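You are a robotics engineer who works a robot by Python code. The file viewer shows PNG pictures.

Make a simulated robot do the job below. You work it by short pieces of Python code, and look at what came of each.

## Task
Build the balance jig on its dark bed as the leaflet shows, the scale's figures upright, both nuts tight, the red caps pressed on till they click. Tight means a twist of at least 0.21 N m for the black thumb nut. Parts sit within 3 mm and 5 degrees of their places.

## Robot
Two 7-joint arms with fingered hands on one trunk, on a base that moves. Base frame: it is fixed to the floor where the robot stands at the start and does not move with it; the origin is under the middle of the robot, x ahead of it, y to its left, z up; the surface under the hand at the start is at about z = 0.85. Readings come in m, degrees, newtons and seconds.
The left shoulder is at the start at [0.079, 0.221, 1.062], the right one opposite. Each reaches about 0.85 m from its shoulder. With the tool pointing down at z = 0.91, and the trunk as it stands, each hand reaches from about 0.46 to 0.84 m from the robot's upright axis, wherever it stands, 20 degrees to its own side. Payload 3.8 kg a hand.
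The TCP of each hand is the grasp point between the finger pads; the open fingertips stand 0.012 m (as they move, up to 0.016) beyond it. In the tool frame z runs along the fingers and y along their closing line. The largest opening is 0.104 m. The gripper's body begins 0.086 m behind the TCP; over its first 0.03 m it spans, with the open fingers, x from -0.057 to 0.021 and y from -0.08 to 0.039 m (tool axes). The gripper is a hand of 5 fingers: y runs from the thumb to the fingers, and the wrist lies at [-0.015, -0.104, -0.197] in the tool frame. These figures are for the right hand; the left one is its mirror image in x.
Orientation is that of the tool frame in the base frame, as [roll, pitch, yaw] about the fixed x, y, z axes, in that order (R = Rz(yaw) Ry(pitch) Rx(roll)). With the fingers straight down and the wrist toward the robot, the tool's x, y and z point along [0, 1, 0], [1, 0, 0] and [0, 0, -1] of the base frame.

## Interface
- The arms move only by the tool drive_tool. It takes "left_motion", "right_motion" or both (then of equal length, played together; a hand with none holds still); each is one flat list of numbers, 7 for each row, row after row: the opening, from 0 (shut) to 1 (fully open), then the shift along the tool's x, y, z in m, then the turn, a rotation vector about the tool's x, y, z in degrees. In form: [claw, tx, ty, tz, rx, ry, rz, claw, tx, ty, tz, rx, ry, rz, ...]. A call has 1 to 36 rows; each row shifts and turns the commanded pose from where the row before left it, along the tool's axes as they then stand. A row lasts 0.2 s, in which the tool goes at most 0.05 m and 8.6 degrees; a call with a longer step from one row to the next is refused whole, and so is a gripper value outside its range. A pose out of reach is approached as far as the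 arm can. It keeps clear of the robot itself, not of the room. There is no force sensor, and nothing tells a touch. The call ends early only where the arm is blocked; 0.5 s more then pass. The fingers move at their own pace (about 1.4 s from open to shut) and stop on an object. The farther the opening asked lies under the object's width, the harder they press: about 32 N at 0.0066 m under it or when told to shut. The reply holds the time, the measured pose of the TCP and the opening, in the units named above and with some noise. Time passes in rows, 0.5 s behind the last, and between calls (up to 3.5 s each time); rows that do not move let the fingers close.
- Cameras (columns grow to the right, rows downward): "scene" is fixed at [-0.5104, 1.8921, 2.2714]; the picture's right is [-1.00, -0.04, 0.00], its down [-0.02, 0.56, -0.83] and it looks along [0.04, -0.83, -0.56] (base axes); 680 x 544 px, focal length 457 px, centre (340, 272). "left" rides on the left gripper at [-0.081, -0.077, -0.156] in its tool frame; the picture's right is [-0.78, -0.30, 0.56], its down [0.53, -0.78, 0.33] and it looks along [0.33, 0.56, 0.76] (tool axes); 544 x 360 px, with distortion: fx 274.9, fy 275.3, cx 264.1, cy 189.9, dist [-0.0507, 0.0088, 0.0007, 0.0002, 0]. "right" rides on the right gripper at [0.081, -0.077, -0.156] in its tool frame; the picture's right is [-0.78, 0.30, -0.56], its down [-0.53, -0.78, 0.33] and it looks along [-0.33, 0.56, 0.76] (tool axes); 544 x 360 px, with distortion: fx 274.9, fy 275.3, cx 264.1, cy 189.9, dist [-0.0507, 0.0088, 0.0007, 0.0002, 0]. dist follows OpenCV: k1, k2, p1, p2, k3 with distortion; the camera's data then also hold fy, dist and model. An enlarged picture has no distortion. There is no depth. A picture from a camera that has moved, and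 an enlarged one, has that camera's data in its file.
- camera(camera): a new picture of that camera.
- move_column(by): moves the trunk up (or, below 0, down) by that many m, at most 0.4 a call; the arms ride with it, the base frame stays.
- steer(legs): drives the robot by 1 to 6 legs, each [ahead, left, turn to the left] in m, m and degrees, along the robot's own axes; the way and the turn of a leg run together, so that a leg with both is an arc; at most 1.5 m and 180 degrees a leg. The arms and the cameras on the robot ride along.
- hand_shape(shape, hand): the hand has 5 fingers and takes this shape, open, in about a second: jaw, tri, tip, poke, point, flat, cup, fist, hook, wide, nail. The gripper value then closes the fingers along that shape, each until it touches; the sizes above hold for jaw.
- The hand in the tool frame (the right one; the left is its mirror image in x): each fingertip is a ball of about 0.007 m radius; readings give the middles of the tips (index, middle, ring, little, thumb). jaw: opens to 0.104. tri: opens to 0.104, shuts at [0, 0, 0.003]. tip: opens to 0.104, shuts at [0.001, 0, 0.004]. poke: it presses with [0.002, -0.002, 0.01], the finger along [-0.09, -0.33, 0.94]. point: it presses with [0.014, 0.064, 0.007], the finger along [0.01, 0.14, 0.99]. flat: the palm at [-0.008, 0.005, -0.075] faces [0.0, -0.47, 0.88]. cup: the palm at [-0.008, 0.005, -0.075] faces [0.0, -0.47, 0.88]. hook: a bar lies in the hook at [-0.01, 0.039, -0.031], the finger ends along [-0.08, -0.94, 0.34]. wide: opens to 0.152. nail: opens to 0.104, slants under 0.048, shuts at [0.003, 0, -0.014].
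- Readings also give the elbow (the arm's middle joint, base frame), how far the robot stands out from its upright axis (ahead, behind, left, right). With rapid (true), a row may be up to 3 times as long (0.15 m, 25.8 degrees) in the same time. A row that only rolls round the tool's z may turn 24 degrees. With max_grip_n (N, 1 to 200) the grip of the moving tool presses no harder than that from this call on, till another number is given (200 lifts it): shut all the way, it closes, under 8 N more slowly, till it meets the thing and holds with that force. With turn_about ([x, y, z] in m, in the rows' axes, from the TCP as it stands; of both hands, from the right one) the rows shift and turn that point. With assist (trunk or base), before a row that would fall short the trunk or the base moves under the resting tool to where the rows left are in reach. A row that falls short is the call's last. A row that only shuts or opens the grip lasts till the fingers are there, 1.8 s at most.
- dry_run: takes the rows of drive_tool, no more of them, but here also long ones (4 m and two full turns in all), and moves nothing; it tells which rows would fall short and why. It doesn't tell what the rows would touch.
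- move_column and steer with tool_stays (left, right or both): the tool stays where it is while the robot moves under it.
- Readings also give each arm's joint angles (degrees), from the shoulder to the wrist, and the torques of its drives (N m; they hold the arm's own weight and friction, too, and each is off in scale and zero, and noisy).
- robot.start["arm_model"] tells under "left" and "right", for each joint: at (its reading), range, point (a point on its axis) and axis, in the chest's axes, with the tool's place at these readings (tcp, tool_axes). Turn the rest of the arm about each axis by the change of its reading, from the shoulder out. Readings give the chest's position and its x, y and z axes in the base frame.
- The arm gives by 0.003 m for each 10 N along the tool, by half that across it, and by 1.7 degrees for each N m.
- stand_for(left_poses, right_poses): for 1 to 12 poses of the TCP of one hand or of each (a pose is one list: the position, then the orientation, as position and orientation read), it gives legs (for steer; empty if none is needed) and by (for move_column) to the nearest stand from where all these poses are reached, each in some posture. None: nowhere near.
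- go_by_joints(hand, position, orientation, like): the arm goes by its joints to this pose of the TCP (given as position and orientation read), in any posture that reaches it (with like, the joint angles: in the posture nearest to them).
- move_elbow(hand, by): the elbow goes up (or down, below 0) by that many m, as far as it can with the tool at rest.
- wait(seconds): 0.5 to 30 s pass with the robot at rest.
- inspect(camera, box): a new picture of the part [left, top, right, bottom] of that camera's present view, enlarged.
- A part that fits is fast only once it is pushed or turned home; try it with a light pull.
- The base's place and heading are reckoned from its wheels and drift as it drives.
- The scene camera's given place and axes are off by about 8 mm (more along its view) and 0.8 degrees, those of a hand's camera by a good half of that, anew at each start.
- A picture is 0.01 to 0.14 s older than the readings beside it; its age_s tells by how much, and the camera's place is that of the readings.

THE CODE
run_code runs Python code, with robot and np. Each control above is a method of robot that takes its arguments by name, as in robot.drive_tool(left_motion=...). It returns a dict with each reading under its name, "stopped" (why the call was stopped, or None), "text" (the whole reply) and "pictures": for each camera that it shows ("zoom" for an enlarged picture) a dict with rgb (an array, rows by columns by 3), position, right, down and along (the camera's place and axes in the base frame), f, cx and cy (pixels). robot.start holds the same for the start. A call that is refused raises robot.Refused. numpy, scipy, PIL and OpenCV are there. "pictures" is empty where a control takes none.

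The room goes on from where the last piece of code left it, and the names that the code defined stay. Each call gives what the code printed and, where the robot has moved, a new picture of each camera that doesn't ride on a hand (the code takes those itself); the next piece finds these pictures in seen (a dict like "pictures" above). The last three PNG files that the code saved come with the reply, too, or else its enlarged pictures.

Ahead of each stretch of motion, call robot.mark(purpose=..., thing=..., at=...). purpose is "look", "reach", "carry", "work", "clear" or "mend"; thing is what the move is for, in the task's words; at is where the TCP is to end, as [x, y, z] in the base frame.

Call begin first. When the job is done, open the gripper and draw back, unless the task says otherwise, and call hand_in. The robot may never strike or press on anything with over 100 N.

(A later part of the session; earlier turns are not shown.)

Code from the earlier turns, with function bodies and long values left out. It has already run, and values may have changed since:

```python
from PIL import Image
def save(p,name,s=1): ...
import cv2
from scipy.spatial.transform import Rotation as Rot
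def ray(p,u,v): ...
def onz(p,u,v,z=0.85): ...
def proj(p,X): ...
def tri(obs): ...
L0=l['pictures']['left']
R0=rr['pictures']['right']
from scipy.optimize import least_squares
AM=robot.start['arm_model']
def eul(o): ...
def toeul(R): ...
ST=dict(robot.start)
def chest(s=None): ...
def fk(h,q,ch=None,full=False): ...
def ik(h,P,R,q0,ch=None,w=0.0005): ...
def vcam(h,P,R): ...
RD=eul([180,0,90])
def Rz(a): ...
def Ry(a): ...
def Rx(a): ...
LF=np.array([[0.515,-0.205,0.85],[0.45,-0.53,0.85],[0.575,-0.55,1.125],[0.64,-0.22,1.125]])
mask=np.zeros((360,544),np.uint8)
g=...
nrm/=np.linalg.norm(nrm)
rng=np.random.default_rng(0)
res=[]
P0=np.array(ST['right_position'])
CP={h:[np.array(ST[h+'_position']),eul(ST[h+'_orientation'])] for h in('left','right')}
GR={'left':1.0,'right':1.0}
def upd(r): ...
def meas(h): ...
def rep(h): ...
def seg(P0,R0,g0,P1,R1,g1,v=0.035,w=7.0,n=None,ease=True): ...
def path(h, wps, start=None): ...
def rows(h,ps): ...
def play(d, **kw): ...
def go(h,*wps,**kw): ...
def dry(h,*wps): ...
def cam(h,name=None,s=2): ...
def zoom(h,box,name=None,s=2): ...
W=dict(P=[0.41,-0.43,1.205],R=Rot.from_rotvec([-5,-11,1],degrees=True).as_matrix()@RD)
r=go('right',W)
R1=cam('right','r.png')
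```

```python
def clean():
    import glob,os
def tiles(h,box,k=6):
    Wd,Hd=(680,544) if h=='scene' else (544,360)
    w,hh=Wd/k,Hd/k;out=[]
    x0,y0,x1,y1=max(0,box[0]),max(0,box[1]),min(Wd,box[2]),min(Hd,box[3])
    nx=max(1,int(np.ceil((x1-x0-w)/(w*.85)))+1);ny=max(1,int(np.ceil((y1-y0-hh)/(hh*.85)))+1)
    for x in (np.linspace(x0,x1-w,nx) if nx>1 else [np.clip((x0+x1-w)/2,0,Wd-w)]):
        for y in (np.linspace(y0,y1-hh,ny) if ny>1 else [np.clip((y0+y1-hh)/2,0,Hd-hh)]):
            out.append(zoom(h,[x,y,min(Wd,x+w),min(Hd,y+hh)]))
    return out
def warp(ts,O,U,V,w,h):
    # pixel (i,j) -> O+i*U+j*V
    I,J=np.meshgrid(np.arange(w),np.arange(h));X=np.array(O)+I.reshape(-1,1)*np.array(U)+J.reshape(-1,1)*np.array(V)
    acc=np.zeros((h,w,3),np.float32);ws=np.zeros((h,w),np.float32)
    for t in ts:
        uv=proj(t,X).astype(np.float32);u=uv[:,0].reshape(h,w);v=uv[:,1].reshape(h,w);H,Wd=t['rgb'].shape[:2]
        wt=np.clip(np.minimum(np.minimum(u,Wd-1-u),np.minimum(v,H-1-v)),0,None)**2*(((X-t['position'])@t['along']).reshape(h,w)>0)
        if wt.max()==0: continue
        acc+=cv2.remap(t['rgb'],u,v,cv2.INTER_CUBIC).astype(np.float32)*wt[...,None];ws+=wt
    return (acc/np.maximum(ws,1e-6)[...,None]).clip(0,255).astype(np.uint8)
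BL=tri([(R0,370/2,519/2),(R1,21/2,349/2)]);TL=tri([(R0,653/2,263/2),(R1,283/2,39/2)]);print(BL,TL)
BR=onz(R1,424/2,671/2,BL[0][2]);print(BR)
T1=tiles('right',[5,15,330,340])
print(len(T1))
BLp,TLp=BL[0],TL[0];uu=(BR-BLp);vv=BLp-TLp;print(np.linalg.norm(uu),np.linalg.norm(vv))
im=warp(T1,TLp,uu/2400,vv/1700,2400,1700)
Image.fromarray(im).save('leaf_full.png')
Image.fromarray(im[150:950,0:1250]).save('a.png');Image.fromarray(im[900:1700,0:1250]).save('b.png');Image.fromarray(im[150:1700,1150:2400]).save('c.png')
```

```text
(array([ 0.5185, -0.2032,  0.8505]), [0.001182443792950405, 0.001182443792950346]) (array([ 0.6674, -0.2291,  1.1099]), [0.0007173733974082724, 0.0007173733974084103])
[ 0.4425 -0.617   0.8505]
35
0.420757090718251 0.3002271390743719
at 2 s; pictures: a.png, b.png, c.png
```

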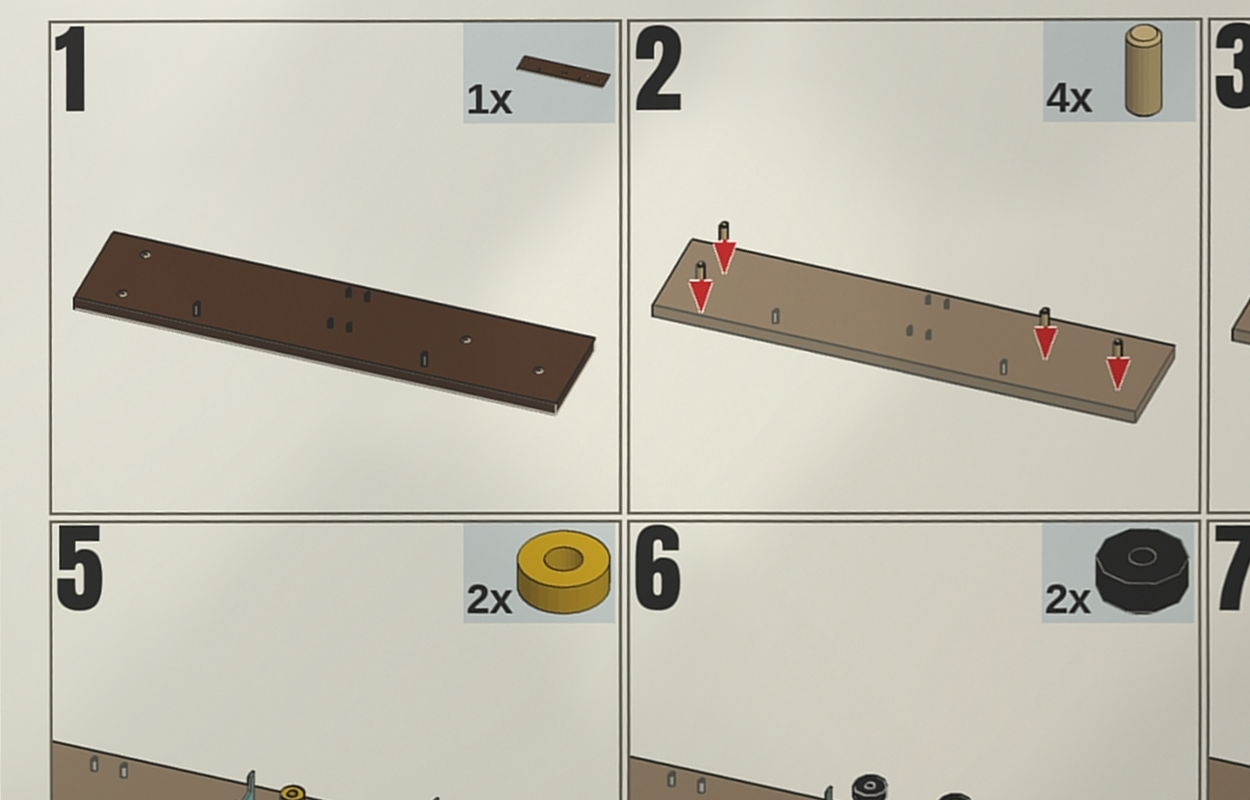

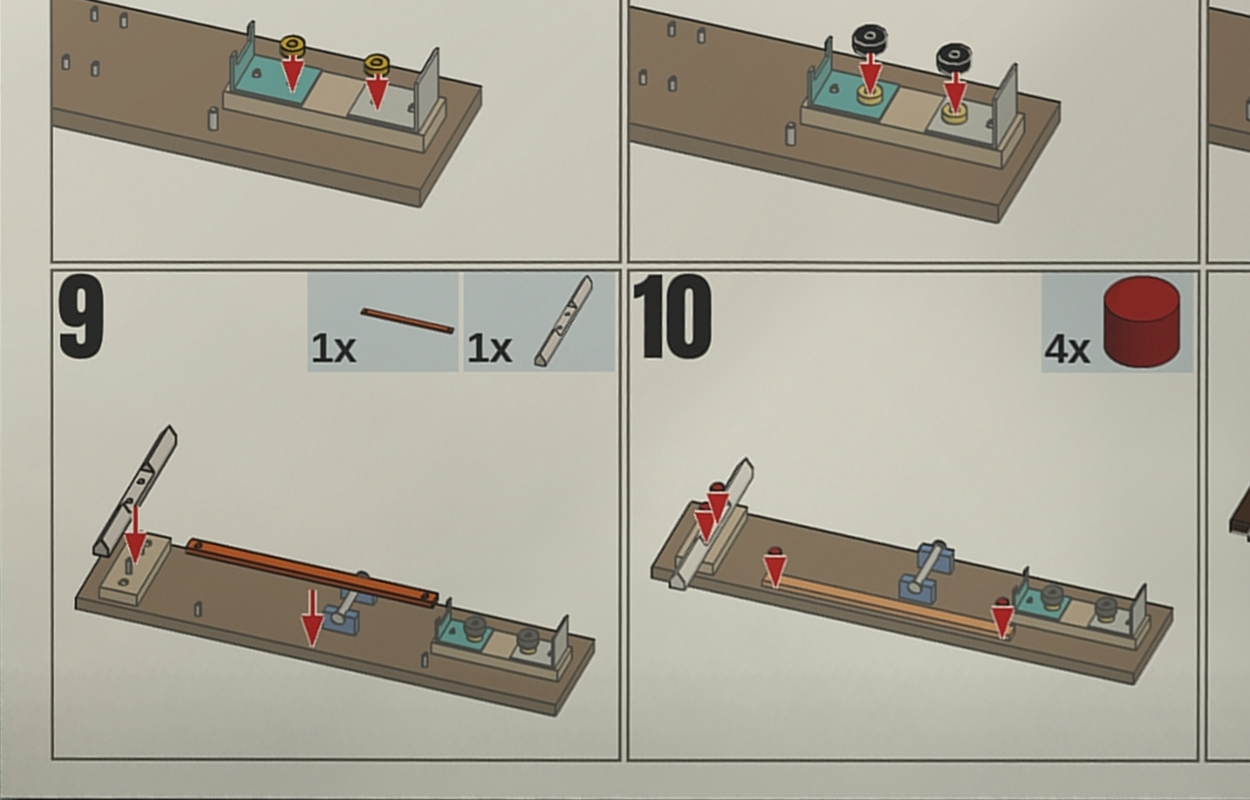

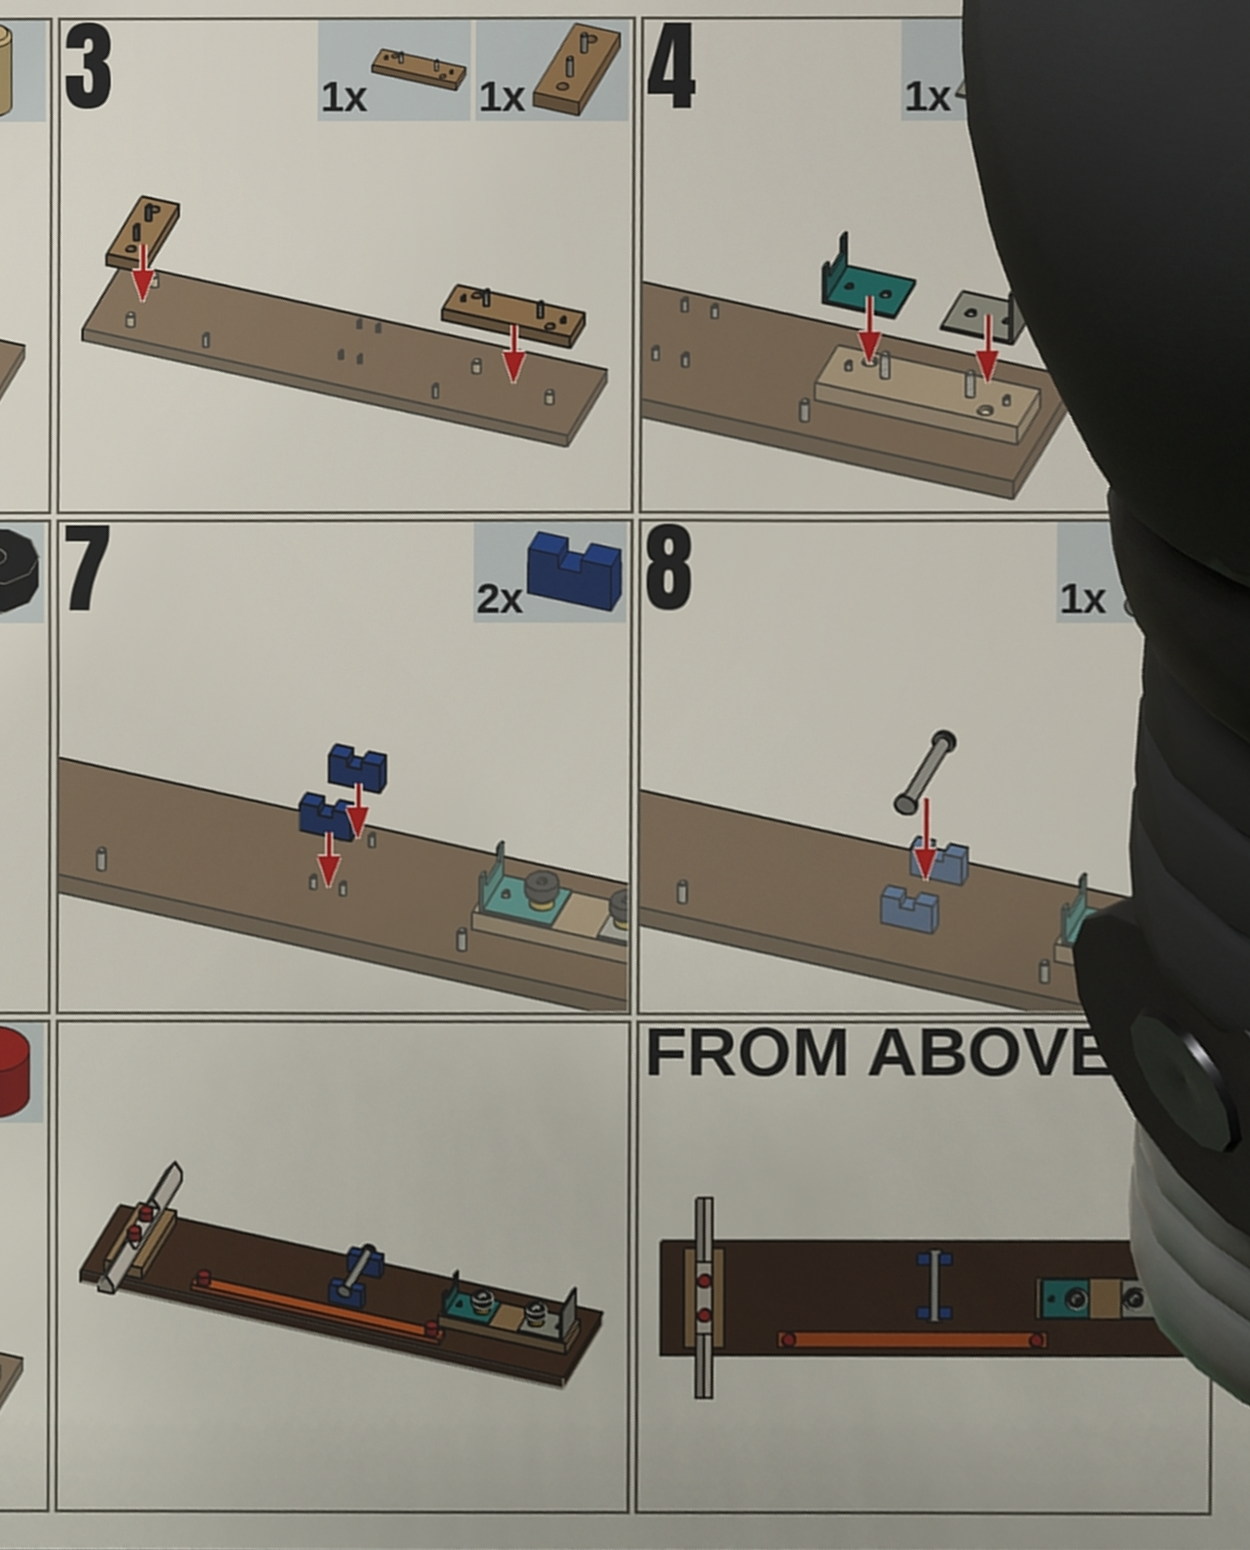

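```python
TS=tiles('scene',[50,190,235,360]);print(len(TS))
im=warp(TS,TLp+[-0.02,0.012,0],uu/1200,vv/850,1300,900);Image.fromarray(im).save('a.png')
TL0=tiles('left',[220,0,544,360],4);print(len(TL0))
def ortho(ts,x0,x1,y0,y1,z,res=0.0005,name=None,grid=0.05):
    # picture: up=+x, left=+y ; top-left pixel=(x1,y1)
    w=int((y1-y0)/res);h=int((x1-x0)/res)
    im=warp(ts,[x1,y1,z],[0,-res,0],[-res,0,0],w,h).copy()
    if grid:
        for x in np.arange(np.ceil(x0/grid)*grid,x1,grid):
            j=int(round((x1-x)/res));cv2.line(im,(0,j),(12,j),(255,255,255),1);cv2.putText(im,'%.3f'%x,(14,j+4),0,0.4,(255,255,255),1)
            for y in np.arange(np.ceil(y0/grid)*grid,y1,grid):
                i=int(round((y1-y)/res));cv2.drawMarker(im,(i,j),(255,255,255),0,5,1)
        for y in np.arange(np.ceil(y0/grid)*grid,y1,grid):
            i=int(round((y1-y)/res));cv2.line(im,(i,0),(i,12),(255,255,255),1);cv2.putText(im,'%.3f'%y,(i-20,25),0,0.4,(255,255,255),1)
    if name: Image.fromarray(im).save(name)
    return im
ortho(TL0,0.25,0.9,-0.2,0.45,0.86,0.0005,'b.png')
ortho(TS,0.15,0.9,-0.7,0.5,0.86,0.0008,'c.png');
```

```text
6
15
at 2 s; pictures: a.png, b.png, c.png
```

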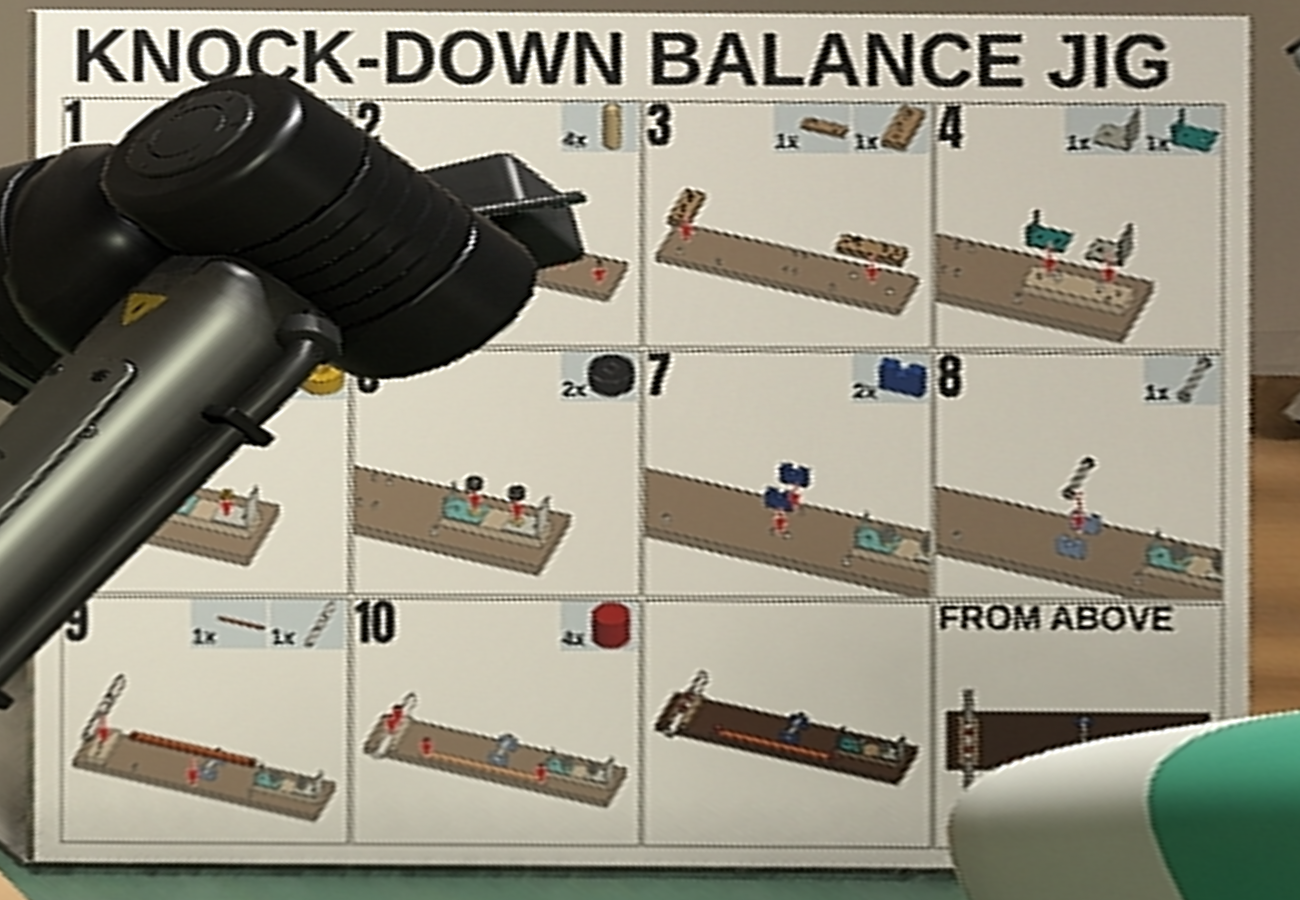

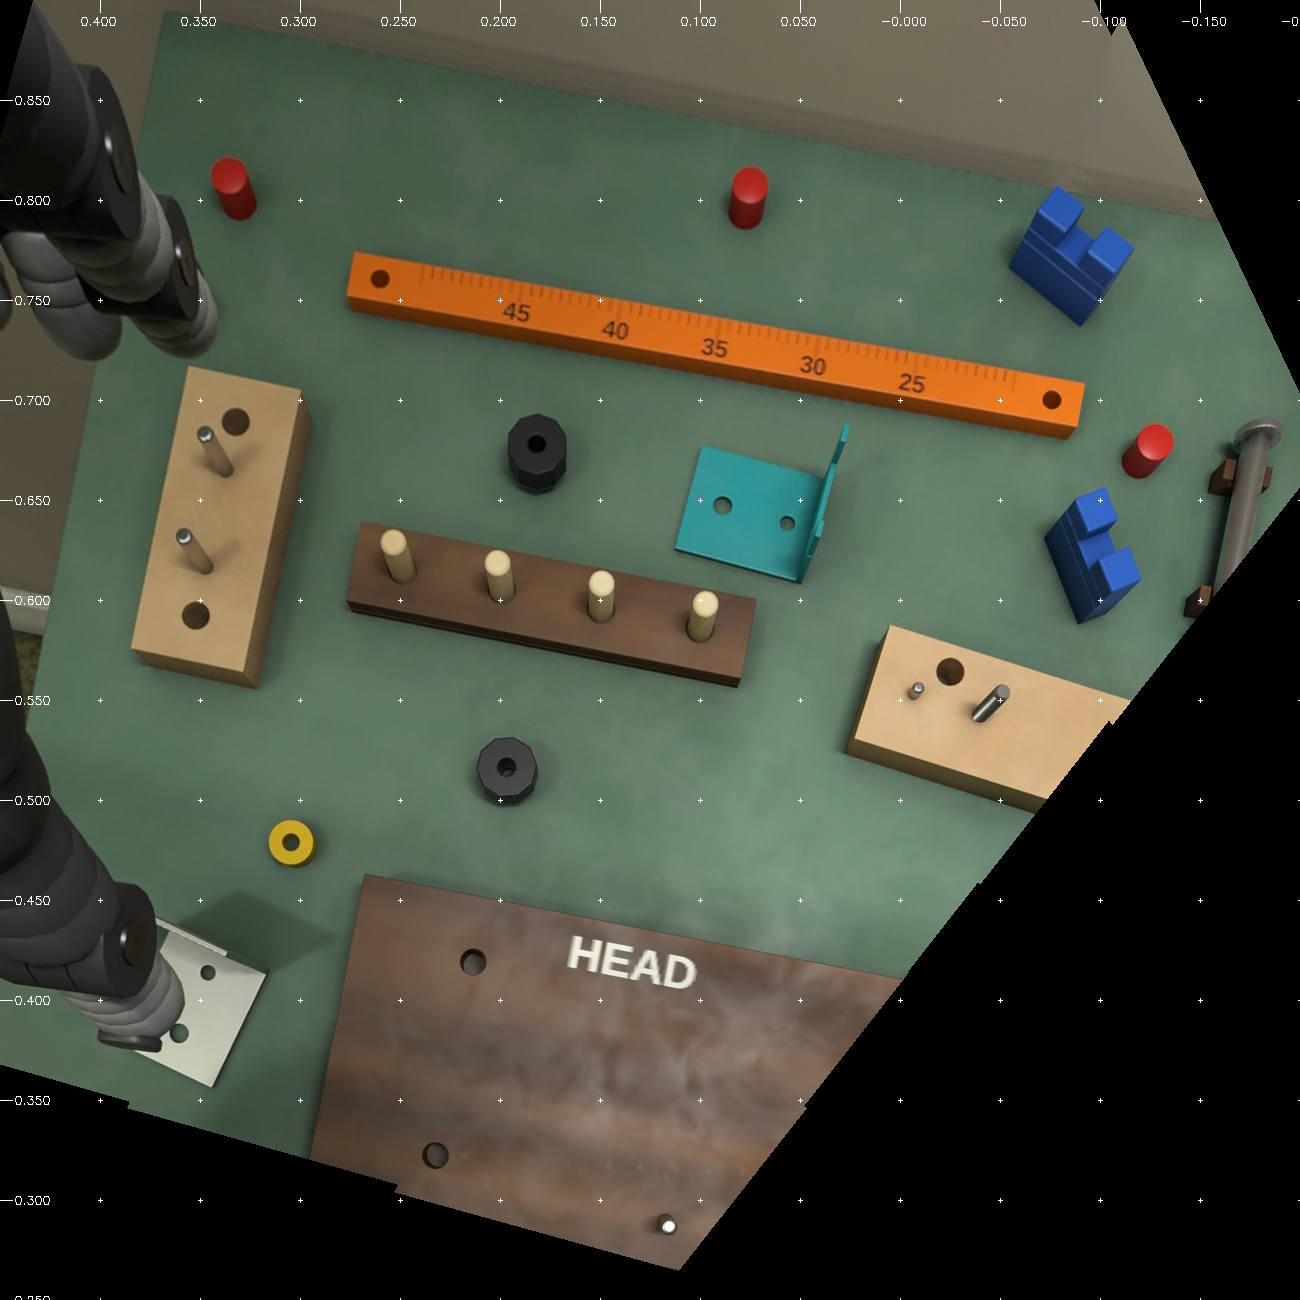

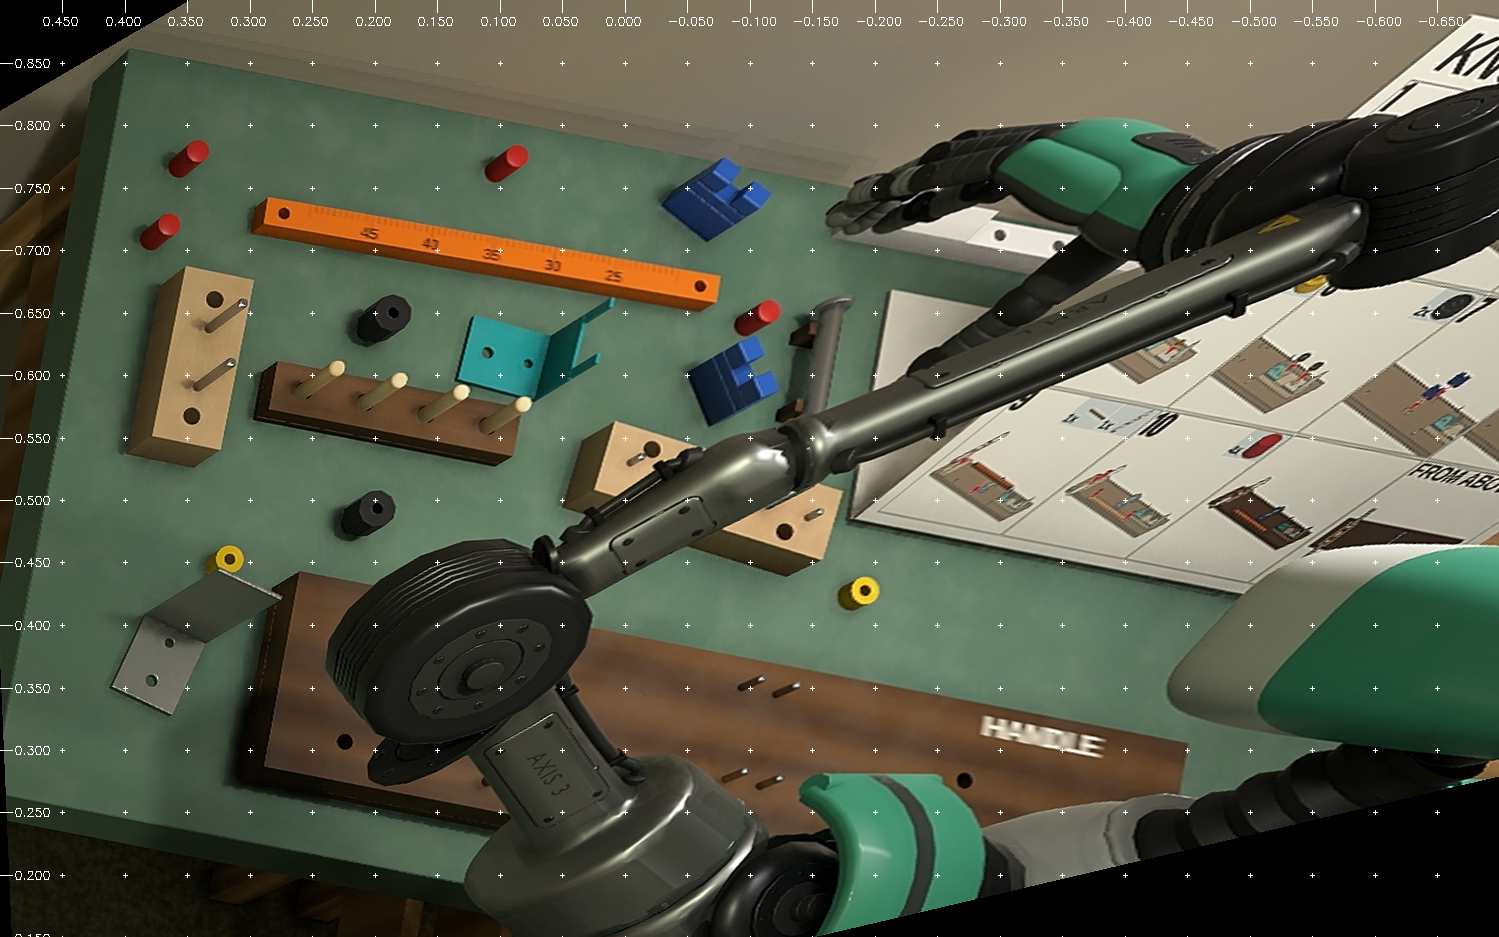

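```python
BY=-10.8
B=Rz(BY)   # bench axes in base frame
RB=B@RD
def pose(P,R): return list(map(float,P))+list(map(float,toeul(R)))
Lp=[pose([0.615,0.249,0.89],RB),pose([0.42,0.213,0.89],RB),pose([0.323,0.232,0.89],RB),pose([0.635,0.34,0.87],RB)]
Rp=[pose([0.587,0.1,0.89],RB),pose([0.30,-0.28,0.89],RB),pose([0.24,-0.38,0.89],RB),pose([0.51,-0.085,0.87],RB)]
print(robot.stand_for(left_poses=Lp)['text'])
print(robot.stand_for(right_poses=Rp)['text'])
print(robot.stand_for(left_poses=Lp,right_poses=Rp)['text'])
print(robot.stand_for(left_poses=Lp+[pose([0.8,0.33,0.87],RB)],right_poses=Rp+[pose([0.76,-0.08,0.87],RB)])['text'])
# fast IK
def rod(a,t):
    K=np.array([[0,-a[2],a[1]],[a[2],0,-a[0]],[-a[1],a[0],0]]);return np.eye(3)+np.sin(t)*K+(1-np.cos(t))*K@K
_M={h:dict(a=[np.array(a)/np.linalg.norm(a) for a in AM[h]['axis']],p=np.array(AM[h]['point']),at=np.radians(AM[h]['at']),tcp=np.array(AM[h]['tcp']),T=Rot.from_matrix(np.array(AM[h]['tool_axes']).T).as_matrix(),rg=np.radians(AM[h]['range'])) for h in('left','right')}
def fkc(h,q):
    m=_M[h];R=np.eye(3);t=np.zeros(3);pts=np.zeros((7,3));ax=np.zeros((7,3))
    for i in range(7):
        a=m['a'][i];p=m['p'][i];pts[i]=R@p+t;ax[i]=R@a
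        Ri=rod(a,q[i]-m['at'][i]);t=R@(p-Ri@p)+t;R=R@Ri
    return R@m['tcp']+t,R@m['T'],pts,ax
def logR(E):
    v=np.array([E[2,1]-E[1,2],E[0,2]-E[2,0],E[1,0]-E[0,1]])/2;s=np.linalg.norm(v);c=(np.trace(E)-1)/2
    return v*(np.arctan2(s,c)/s if s>1e-9 else 1)
def ikf(h,P,R,q0,ch=None,it=40,mar=2):
    c,C=ch or chest();P=C.T@(np.array(P)-c);R=C.T@R;q=np.radians(np.array(q0,float));rg=_M[h]['rg']+np.radians([mar,-mar])
    q=np.clip(q,rg[:,0],rg[:,1])
    for k in range(it):
        p,r,pts,ax=fkc(h,q);e=np.r_[P-p,0.25*logR(R@r.T)]
        if np.linalg.norm(e)<2e-4: break
        J=np.vstack([np.cross(ax,p-pts).T,0.25*ax.T]);free=np.ones(7,bool)
        for _ in range(3):
            Jf=J*free;dq=Jf.T@np.linalg.solve(Jf@Jf.T+3e-4*np.eye(6),e)
            bad=free&(((q<=rg[:,0]+1e-6)&(dq<0))|((q>=rg[:,1]-1e-6)&(dq>0)))
            if not bad.any(): break
            free&=~bad
        m=np.abs(dq).max();q=np.clip(q+dq*min(1,0.4/m if m>0 else 1),rg[:,0],rg[:,1])
    return np.degrees(q),np.linalg.norm(e)
import time
t0=time.time()
c0,C0=chest()
for dz in (0,0.12,0.25):
    print('dz',dz,' right hand; rows x, cols y=0.3..-0.5; count of yaw in(-45,0,45,90,135)')
    for x in np.arange(0.85,0.19,-0.1):
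        s=''
        for y in np.arange(0.3,-0.51,-0.2):
            for yaw in(-45,0,45,90,135):
                ok=any(ikf('right',[x,y,0.89],Rz(yaw)@RD,q0,(c0+[0,0,dz],C0),25)[1]<2e-3 for q0 in([60,45,-30,90,60,-70,30-yaw*.7],))
                s+='#' if ok else '.'
            s+=' '
        print('%.2f'%x,s)
print(time.time()-t0)
```

```text
legs: [[0.0, 0.3, 0.0]]
by: 0.0
legs: [[0.0, 0.15, 0.0]]
by: 0.1
legs: [[0.0, 0.3, 0.0]]
by: 0.0
legs: None
by: None
dz 0  right hand; rows x, cols y=0.3..-0.5; count of yaw in(-45,0,45,90,135)
0.85 ..... ..... ..... ..... ..... 
0.75 ..... ..... ###.. ##... ..... 
0.65 ..... .###. ####. ####. ###.. 
0.55 ..... ##### ##### ##### ####. 
0.45 ..##. ##### ##### ##### ##### 
0.35 ..##. ##### #..## ..### ##### 
0.25 ...## ##### ....# ...## ..##. 
dz 0.12  right hand; rows x, cols y=0.3..-0.5; count of yaw in(-45,0,45,90,135)
0.85 ..... ..... ..... ..... ..... 
0.75 ..... ..... ###.. ##... ..... 
0.65 ..... .##.. ####. ####. ##... 
0.55 ..... ##### ##### ##### ###.. 
0.45 ..##. ##### ##### ##### ##### 
0.35 ..##. ##### #..## ..### ##### 
0.25 ..### .#### ....# ...## .#### 
dz 0.25  right hand; rows x, cols y=0.3..-0.5; count of yaw in(-45,0,45,90,135)
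0.85 ..... ..... ..... ..... ..... 
0.75 ..... ..... .#... .#... ..... 
0.65 ..... .##.. ###.. ###.. ##... 
0.55 ..... ####. ##### ##### ###.. 
0.45 ..#.. ##### ##### ##### ##### 
0.35 ..##. ##### ##### ##### ##### 
0.25 ..##. ##### #..## ..### ##### 
4.13334846496582
at 2 s; pictures: scene
```

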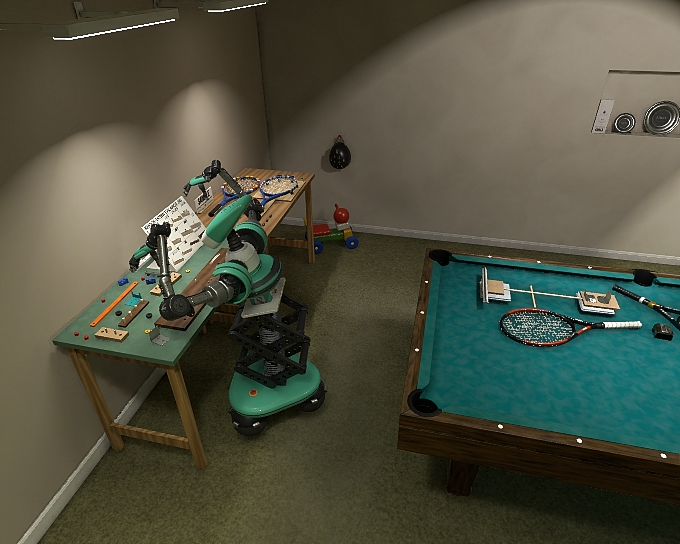

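```python
for t in T1[:4]: print(t['position'],t['along'],t['f'],t['age_s'])
for t in TL0[:3]: print(t['position'],t['along'],t['f'])
print(L0['position'],L0['along'])
P,R=meas('right');print(R.T@(T1[0]['position']-P), R.T@T1[0]['along'])
P,R=meas('left');print(R.T@(TL0[0]['position']-P), R.T@TL0[0]['along'])
print(fk('right',ST['right_joint angles'])[0])
TL0=tiles('left',[200,0,544,360],6)
ortho(TL0,0.55,0.70,0.04,0.30,0.86,0.0002,'a.png',0.02)
zoom('left',[160,120,380,360],'b.png')
zoom('right',[180,120,400,360],'c.png');
```

```text
[ 0.3017 -0.3388  1.3358] [ 0.6915 -0.3846 -0.6115] 1462.7 0.095
[ 0.3017 -0.3388  1.3358] [ 0.6915 -0.3846 -0.6115] 1480.2 0.095
[ 0.3017 -0.3388  1.3358] [ 0.6915 -0.3846 -0.6115] 1493.4 0.095
[ 0.3017 -0.3388  1.3358] [ 0.6915 -0.3846 -0.6115] 1507.0 0.095
[0.3445 0.1547 1.3204] [ 0.5546  0.3359 -0.7614] 1038.2
[0.3445 0.1547 1.3204] [ 0.5546  0.3359 -0.7614] 1071.9
[0.3445 0.1547 1.3204] [ 0.5546  0.3359 -0.7614] 1089.0
[0.345  0.155  1.3201] [ 0.5547  0.3358 -0.7613]
[ 0.0821 -0.0775 -0.1562] [-0.3334  0.5562  0.7612]
[-0.0817 -0.0753 -0.1565] [0.3359 0.5546 0.7614]
[ 0.4087 -0.4312  1.2051]
at 2 s; pictures: a.png, b.png, c.png
```

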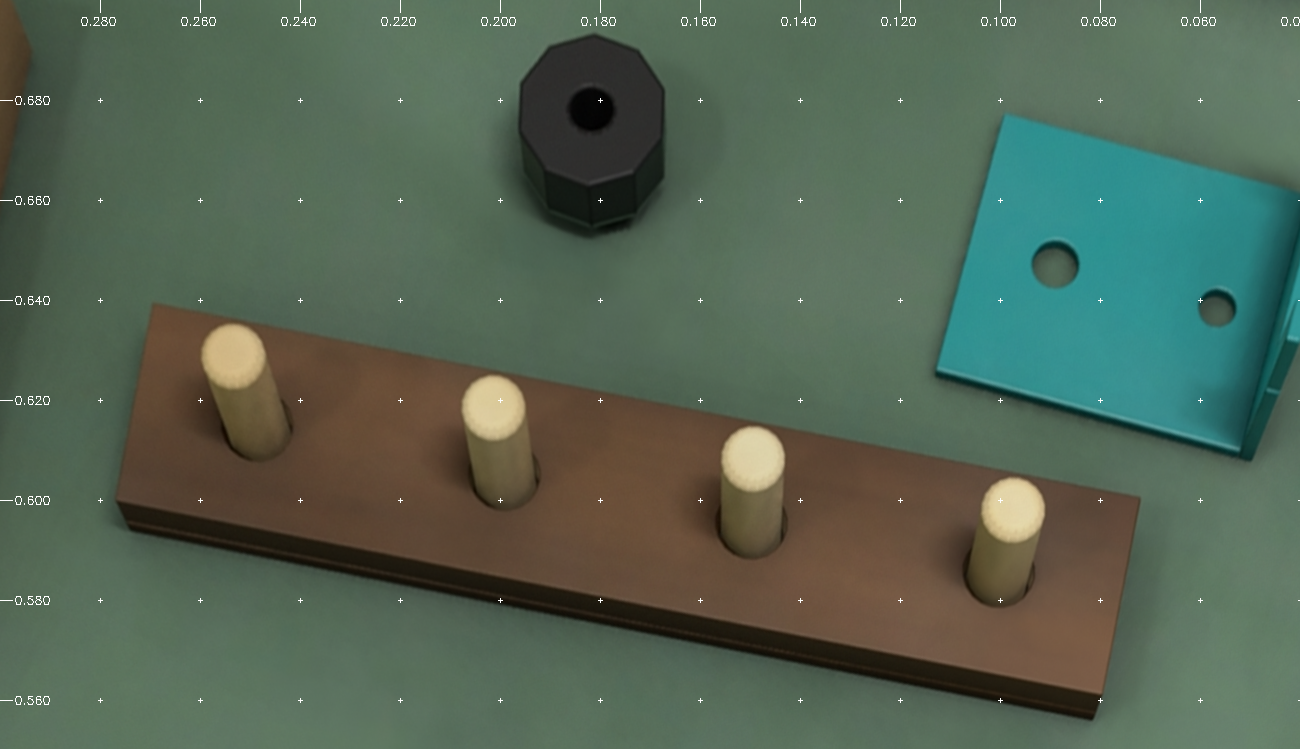

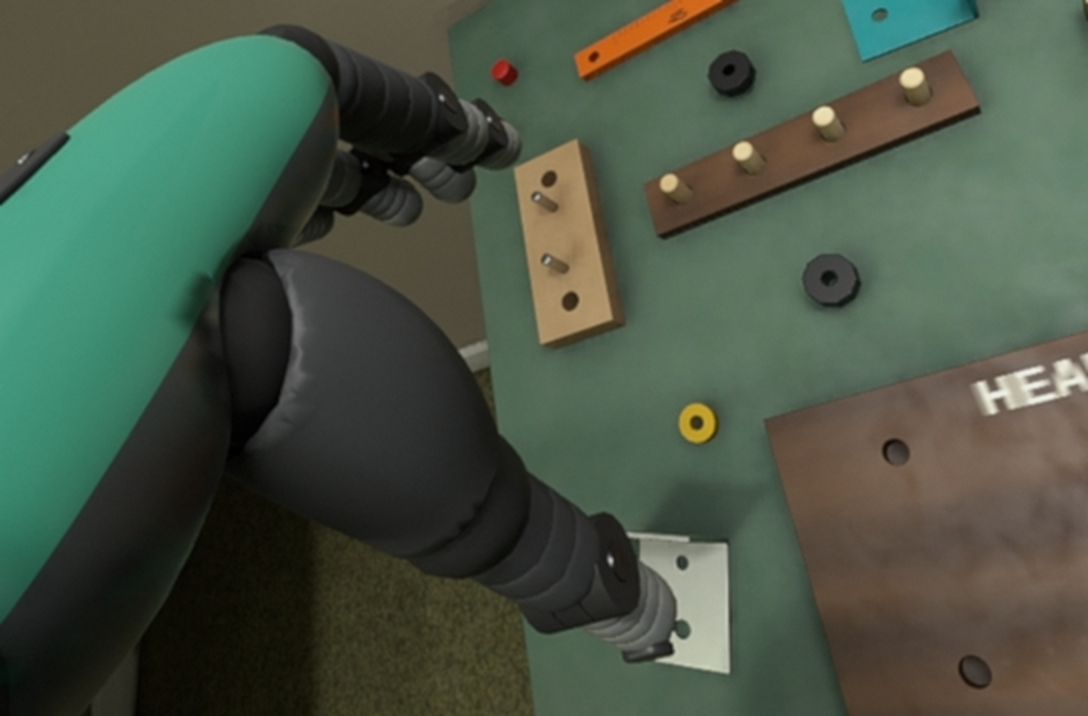

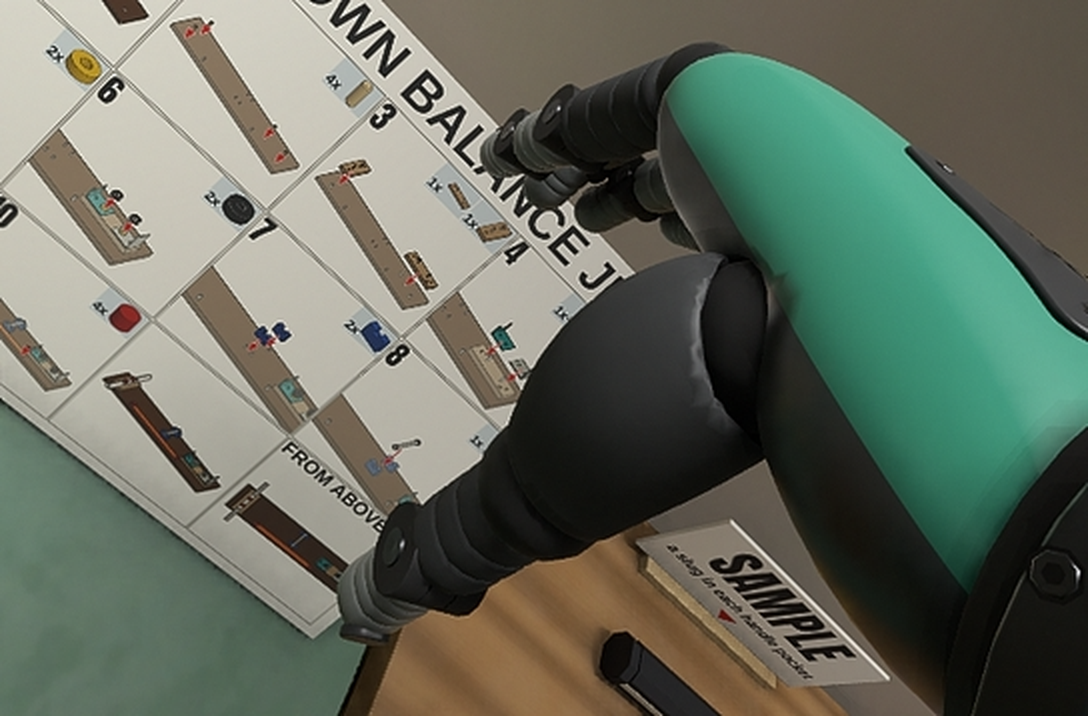

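```python
P,R=meas('right')
for p in (R1,T1[0]): print(p['position'],p['right'],p['along'],R.T@(p['position']-P))
print(CP['right'][0],toeul(CP['right'][1]))
r=robot.camera(camera='right');print(r['text'],r['taken'])
r=robot.dry_run(right_motion=[1,0,0,0,0,0,0]);print(r)
for h,p in(('left',L0),('right',R0)):
    R=eul(robot.start[h+'_orientation']);print(R.T@(p['position']-robot.start[h+'_position']), R.T@(p['position']-fk(h,robot.start[h+'_joint angles'],chest(robot.start))[0]))
print(meas('right')[1].T@(R1['position']-fk('right',ST['right_joint angles'])[0]))
```

```text
[ 0.3017 -0.3388  1.3358] [ 0.1886 -0.721   0.6668] [ 0.6915 -0.3846 -0.6115] [ 0.0821 -0.0775 -0.1562]
[ 0.3017 -0.3388  1.3358] [ 0.1886 -0.721   0.6668] [ 0.6915 -0.3846 -0.6115] [ 0.0821 -0.0775 -0.1562]
[ 0.41  -0.43   1.205] [169.0156   5.065   90.5164]
taken 
{'stopped': None, 'text': 'every row is in reach\nright fingertips at the last pose, as now bent (base frame): [[0.466, -0.423, 1.213], [0.467, -0.44, 1.214], [0.466, -0.456, 1.219], [0.461, -0.47, 1.239], [0.351, -0.431, 1.192]]', 'every row is in reach': '', 'right fingertips at the last pose, as now bent (base frame)': [[0.466, -0.423, 1.213], [0.467, -0.44, 1.214], [0.466, -0.456, 1.219], [0.461, -0.47, 1.239], [0.351, -0.431, 1.192]], 'pictures': {}}
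[-0.0817 -0.0753 -0.1566] [-0.0807 -0.0764 -0.1559]
[ 0.083  -0.0794 -0.1548] [ 0.0831 -0.0792 -0.1555]
[ 0.0813 -0.0786 -0.1558]
at 2 s; pictures: scene
```

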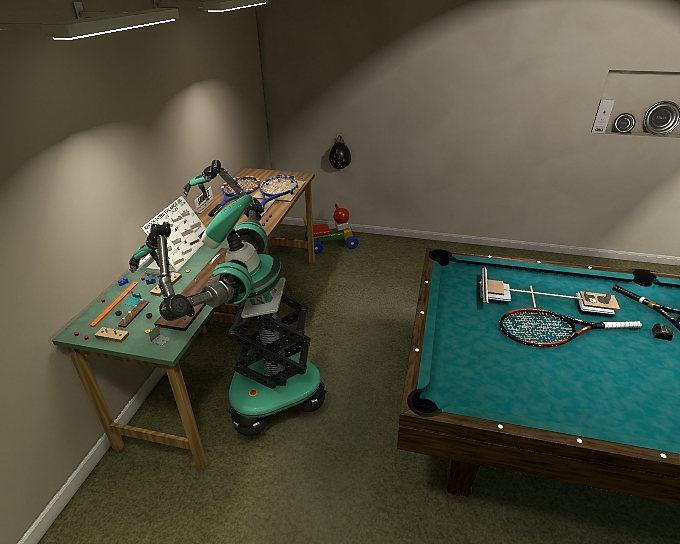

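```python
from scipy.ndimage import map_coordinates,gaussian_filter
# camera mount correction (camera axes): dt(3), drot(3)
COR={'left':np.zeros(6),'right':np.zeros(6),'scene':np.zeros(6)}
def corr(p,c):
    M=np.stack([p['right'],p['down'],p['along']],1);M=Rot.from_matrix(M).as_matrix()
    M2=M@Rot.from_rotvec(c[3:]).as_matrix();q=dict(p)
    q.update(position=np.array(p['position'])+M@c[:3],right=M2[:,0],down=M2[:,1],along=M2[:,2]);return q
SN=[]
def snap(h,name=None):
    p=cam(h,name);s=dict(h=h,p=p,id=len(SN),t=ST['time'],obs={},z=[],d=np.zeros(6))
    if h!='scene': s.update(cmd=[CP[h][0].copy(),CP[h][1].copy()],rd=meas(h),fk=fk(h,ST[h+'_joint angles']),tips=np.array(ST[h+'_fingertips']),q=list(ST[h+'_joint angles']))
    SN.append(s);return s
def cc(s,p=None): return corr(corr(p or s['p'],COR[s['h']]),s['d'])
def zat(s,X,size=0.03):
    # zoom tile round 3D point (camera must still be there), cached
    X=np.array(X,float)
    for t in s['z']:
        c=cc(s,t);uv=proj(c,X)[0];m=c['f']*size*0.6/((X-c['position'])@c['along']);H,Wd=t['rgb'].shape[:2]
        if m<uv[0]<Wd-m and m<uv[1]<H-m and (t['k']>=5.9 or m>0.25*H): return t
    if s['t']!=ST['time']: 
        best=None
        for t in s['z']:
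            c=cc(s,t);uv=proj(c,X)[0];H,Wd=t['rgb'].shape[:2];m=min(uv[0],Wd-uv[0],uv[1],H-uv[1])
            if m>0 and (best is None or m>best[0]): best=(m,t)
        return best[1] if best else s['p']
    c=cc(s);uv=proj(c,X)[0];H,Wd=s['p']['rgb'].shape[:2];dep=(X-c['position'])@c['along']
    if dep<0 or not(2<uv[0]<Wd-2 and 2<uv[1]<H-2): return None
    k=float(np.clip(H/(1.5*size*c['f']/dep),1,6));w,hh=Wd/k,H/k
    x=np.clip(uv[0]-w/2,0,Wd-w);y=np.clip(uv[1]-hh/2,0,H-hh)
    t=zoom(s['h'],[x,y,x+w,y+hh]);t['k']=k;s['z'].append(t);return t
def circ(s,X,r,search=0.004,arc=None,tol=0.0007):
    X=np.array(X,float);half=r+search+0.002;t=zat(s,X,2*half)
    if t is None: return None
    c=cc(s,t);res=half/150;n=301
    im=warp([c],X+[half,half,0],[0,-res,0],[-res,0,0],n,n)
    f=np.sqrt(im.astype(np.float32)+8);sg=max(1.0,0.00012/res)
    gx=np.stack([gaussian_filter(f[...,k],sg,order=(0,1)) for k in range(3)],-1);gy=np.stack([gaussian_filter(f[...,k],sg,order=(1,0)) for k in range(3)],-1)
    th=np.radians(np.arange(0,360,4.)) if arc is None else np.radians(np.linspace(arc[0],arc[1],60))
    dx,dy=-np.sin(th),-np.cos(th)   # azimuth in base frame -> image dirs
    m=int(search/res);best=(-1,)
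    for rr_ in np.arange(r-tol,r+tol+1e-9,0.0002):
        acc=np.zeros((2*m+1,2*m+1))
        for a,b in zip(dx,dy):
            i=int(round(150+a*rr_/res));j=int(round(150+b*rr_/res))
            acc+=np.sqrt(np.sqrt(((gx[j-m:j+m+1,i-m:i+m+1]*a+gy[j-m:j+m+1,i-m:i+m+1]*b)**2).sum(-1)))
        k=np.unravel_index(acc.argmax(),acc.shape)
        if acc.max()>best[0]: best=(acc.max(),150+k[1]-m,150+k[0]-m,rr_/res)
    cx,cy,rp=best[1:]
    for it in range(2):
        rs=rp+np.arange(-0.0005,0.0005,0.00002)/res
        U=cx+dx[:,None]*rs;V=cy+dy[:,None]*rs
        G=np.sqrt(sum((map_coordinates(gx[...,k],[V,U],order=1)*dx[:,None]+map_coordinates(gy[...,k],[V,U],order=1)*dy[:,None])**2 for k in range(3)))
        k=G.argmax(1);ii=np.arange(len(th));pu,pv=U[ii,k],V[ii,k];w=np.minimum(G[ii,k]/np.median(G[ii,k]),1)*((k>0)&(k<len(rs)-1))
        so=least_squares(lambda z:w*(np.hypot(pu-z[0],pv-z[1])-z[2]),[cx,cy,rp],loss='cauchy',f_scale=0.0001/res);cx,cy,rp=so.x
    Y=X+[half-cy*res,half-cx*res,0];v=im.copy()
    for a,b in zip(dx[::3],dy[::3]): cv2.circle(v,(int(round(cx+a*rp)),int(round(cy+b*rp))),1,(255,0,255),-1)
    cv2.drawMarker(v,(int(round(cx)),int(round(cy))),(255,0,255),0,9,1)
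    return Y,rp*res,v
def addobs(s,name,Y):
    c=cc(s);d=np.array(Y)-c['position'];s['obs'][name]=np.array([d@c['right'],d@c['down']])/(d@c['along'])
LM={};LR={}
def sheet(vs,name,ncol=5):
    if not vs: return
    while len(vs)%ncol and len(vs)>ncol: vs.append(np.zeros_like(vs[0]))
    Image.fromarray(np.vstack([np.hstack(vs[i:i+ncol]) for i in range(0,len(vs),ncol)])).save(name)
def obs(s,names,png='o.png',search=0.004,add=True):
    vs=[];out={}
    for n in names:
        r=circ(s,LM[n],LR[n],search)
        if r is None: print(n,'out of view');continue
        Y,rad,v=r;out[n]=Y
        if add: addobs(s,n,Y)
        cv2.putText(v,n,(5,18),0,0.6,(255,255,255),2);vs.append(v)
        print(s['id'],n,Y,'d mm',((Y-LM[n])*1000).round(1)[:2],'dia %.1f'%(rad*2000))
    if png: sheet(vs,png)
    return out
def lm(n,X,d): LM[n]=np.array(X,float);LR[n]=d/2
lm('hA',[0.415,0.212,0.87],.0128);lm('hB',[0.323,0.231,0.87],.0128)
lm('sb1',[0.677,0.329,0.874],.013);lm('sb2',[0.585,0.348,0.874],.013)
lm('sc1',[0.753,0.258,0.868],.009);lm('sc2',[0.6923,-0.0722,0.868],.009)
lm('lb1',[0.5574,-0.02,0.874],.013)
lm('y1',[0.479,0.304,0.86],.022);lm('te1',[0.647,0.089,0.858],.0095);lm('te2',[0.6385,0.0565,0.858],.0075)
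lm('d1',[0.612,0.248,0.888],.0115);lm('d2',[0.602,0.198,0.888],.0115);lm('d3',[0.592,0.149,0.888],.0115);lm('d4',[0.583,0.10,0.888],.0115)
lm('c1',[0.800,0.331,0.874],.018);lm('c2',[0.793,0.077,0.874],.018);lm('c3',[0.6664,-0.1188,0.874],.018)
lm('n1',[0.512,0.196,0.872],.009);lm('n2',[0.670,0.181,0.872],.009)
sL=snap('left');obs(sL,list(LM),'a.png',0.005)
sR=snap('right');obs(sR,['sc2','c3'],'b.png',0.006);
```

```text
0 hA [0.4174 0.2124 0.87  ] d mm [2.4 0.4] dia 13.0
0 hB [0.3229 0.2308 0.87  ] d mm [-0.1 -0.2] dia 13.0
0 sb1 [0.6787 0.3269 0.874 ] d mm [ 1.7 -2.1] dia 13.4
0 sb2 [0.5847 0.3463 0.874 ] d mm [-0.3 -1.7] dia 13.4
0 sc1 [0.7534 0.2583 0.868 ] d mm [0.4 0.3] dia 9.2
0 sc2 [ 0.694  -0.0717  0.868 ] d mm [1.7 0.5] dia 9.2
0 lb1 [ 0.5575 -0.0193  0.874 ] d mm [0.1 0.7] dia 13.4
0 y1 [0.479  0.3047 0.86  ] d mm [-0.   0.7] dia 22.1
0 te1 [0.6484 0.0888 0.858 ] d mm [ 1.4 -0.2] dia 9.4
0 te2 [0.6396 0.0563 0.858 ] d mm [ 1.1 -0.2] dia 7.5
0 d1 [0.6115 0.2475 0.888 ] d mm [-0.5 -0.5] dia 12.1
0 d2 [0.6019 0.1986 0.888 ] d mm [-0.1  0.6] dia 12.1
0 d3 [0.5923 0.1497 0.888 ] d mm [0.3 0.7] dia 12.1
0 d4 [0.5827 0.1009 0.888 ] d mm [-0.3  0.9] dia 12.1
0 c1 [0.798  0.3301 0.874 ] d mm [-2.  -0.9] dia 17.4
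0 c2 [0.7933 0.0775 0.874 ] d mm [0.3 0.5] dia 17.4
0 c3 [ 0.6689 -0.119   0.874 ] d mm [ 2.5 -0.2] dia 17.3
0 n1 [0.5121 0.1958 0.872 ] d mm [ 0.1 -0.2] dia 9.6
0 n2 [0.6695 0.1811 0.872 ] d mm [-0.5  0.1] dia 8.4
1 sc2 [ 0.6866 -0.076   0.868 ] d mm [-5.7 -3.8] dia 7.4
1 c3 [ 0.6718 -0.1127  0.874 ] d mm [5.4 6.1] dia 18.6
at 2 s; pictures: a.png, b.png
```

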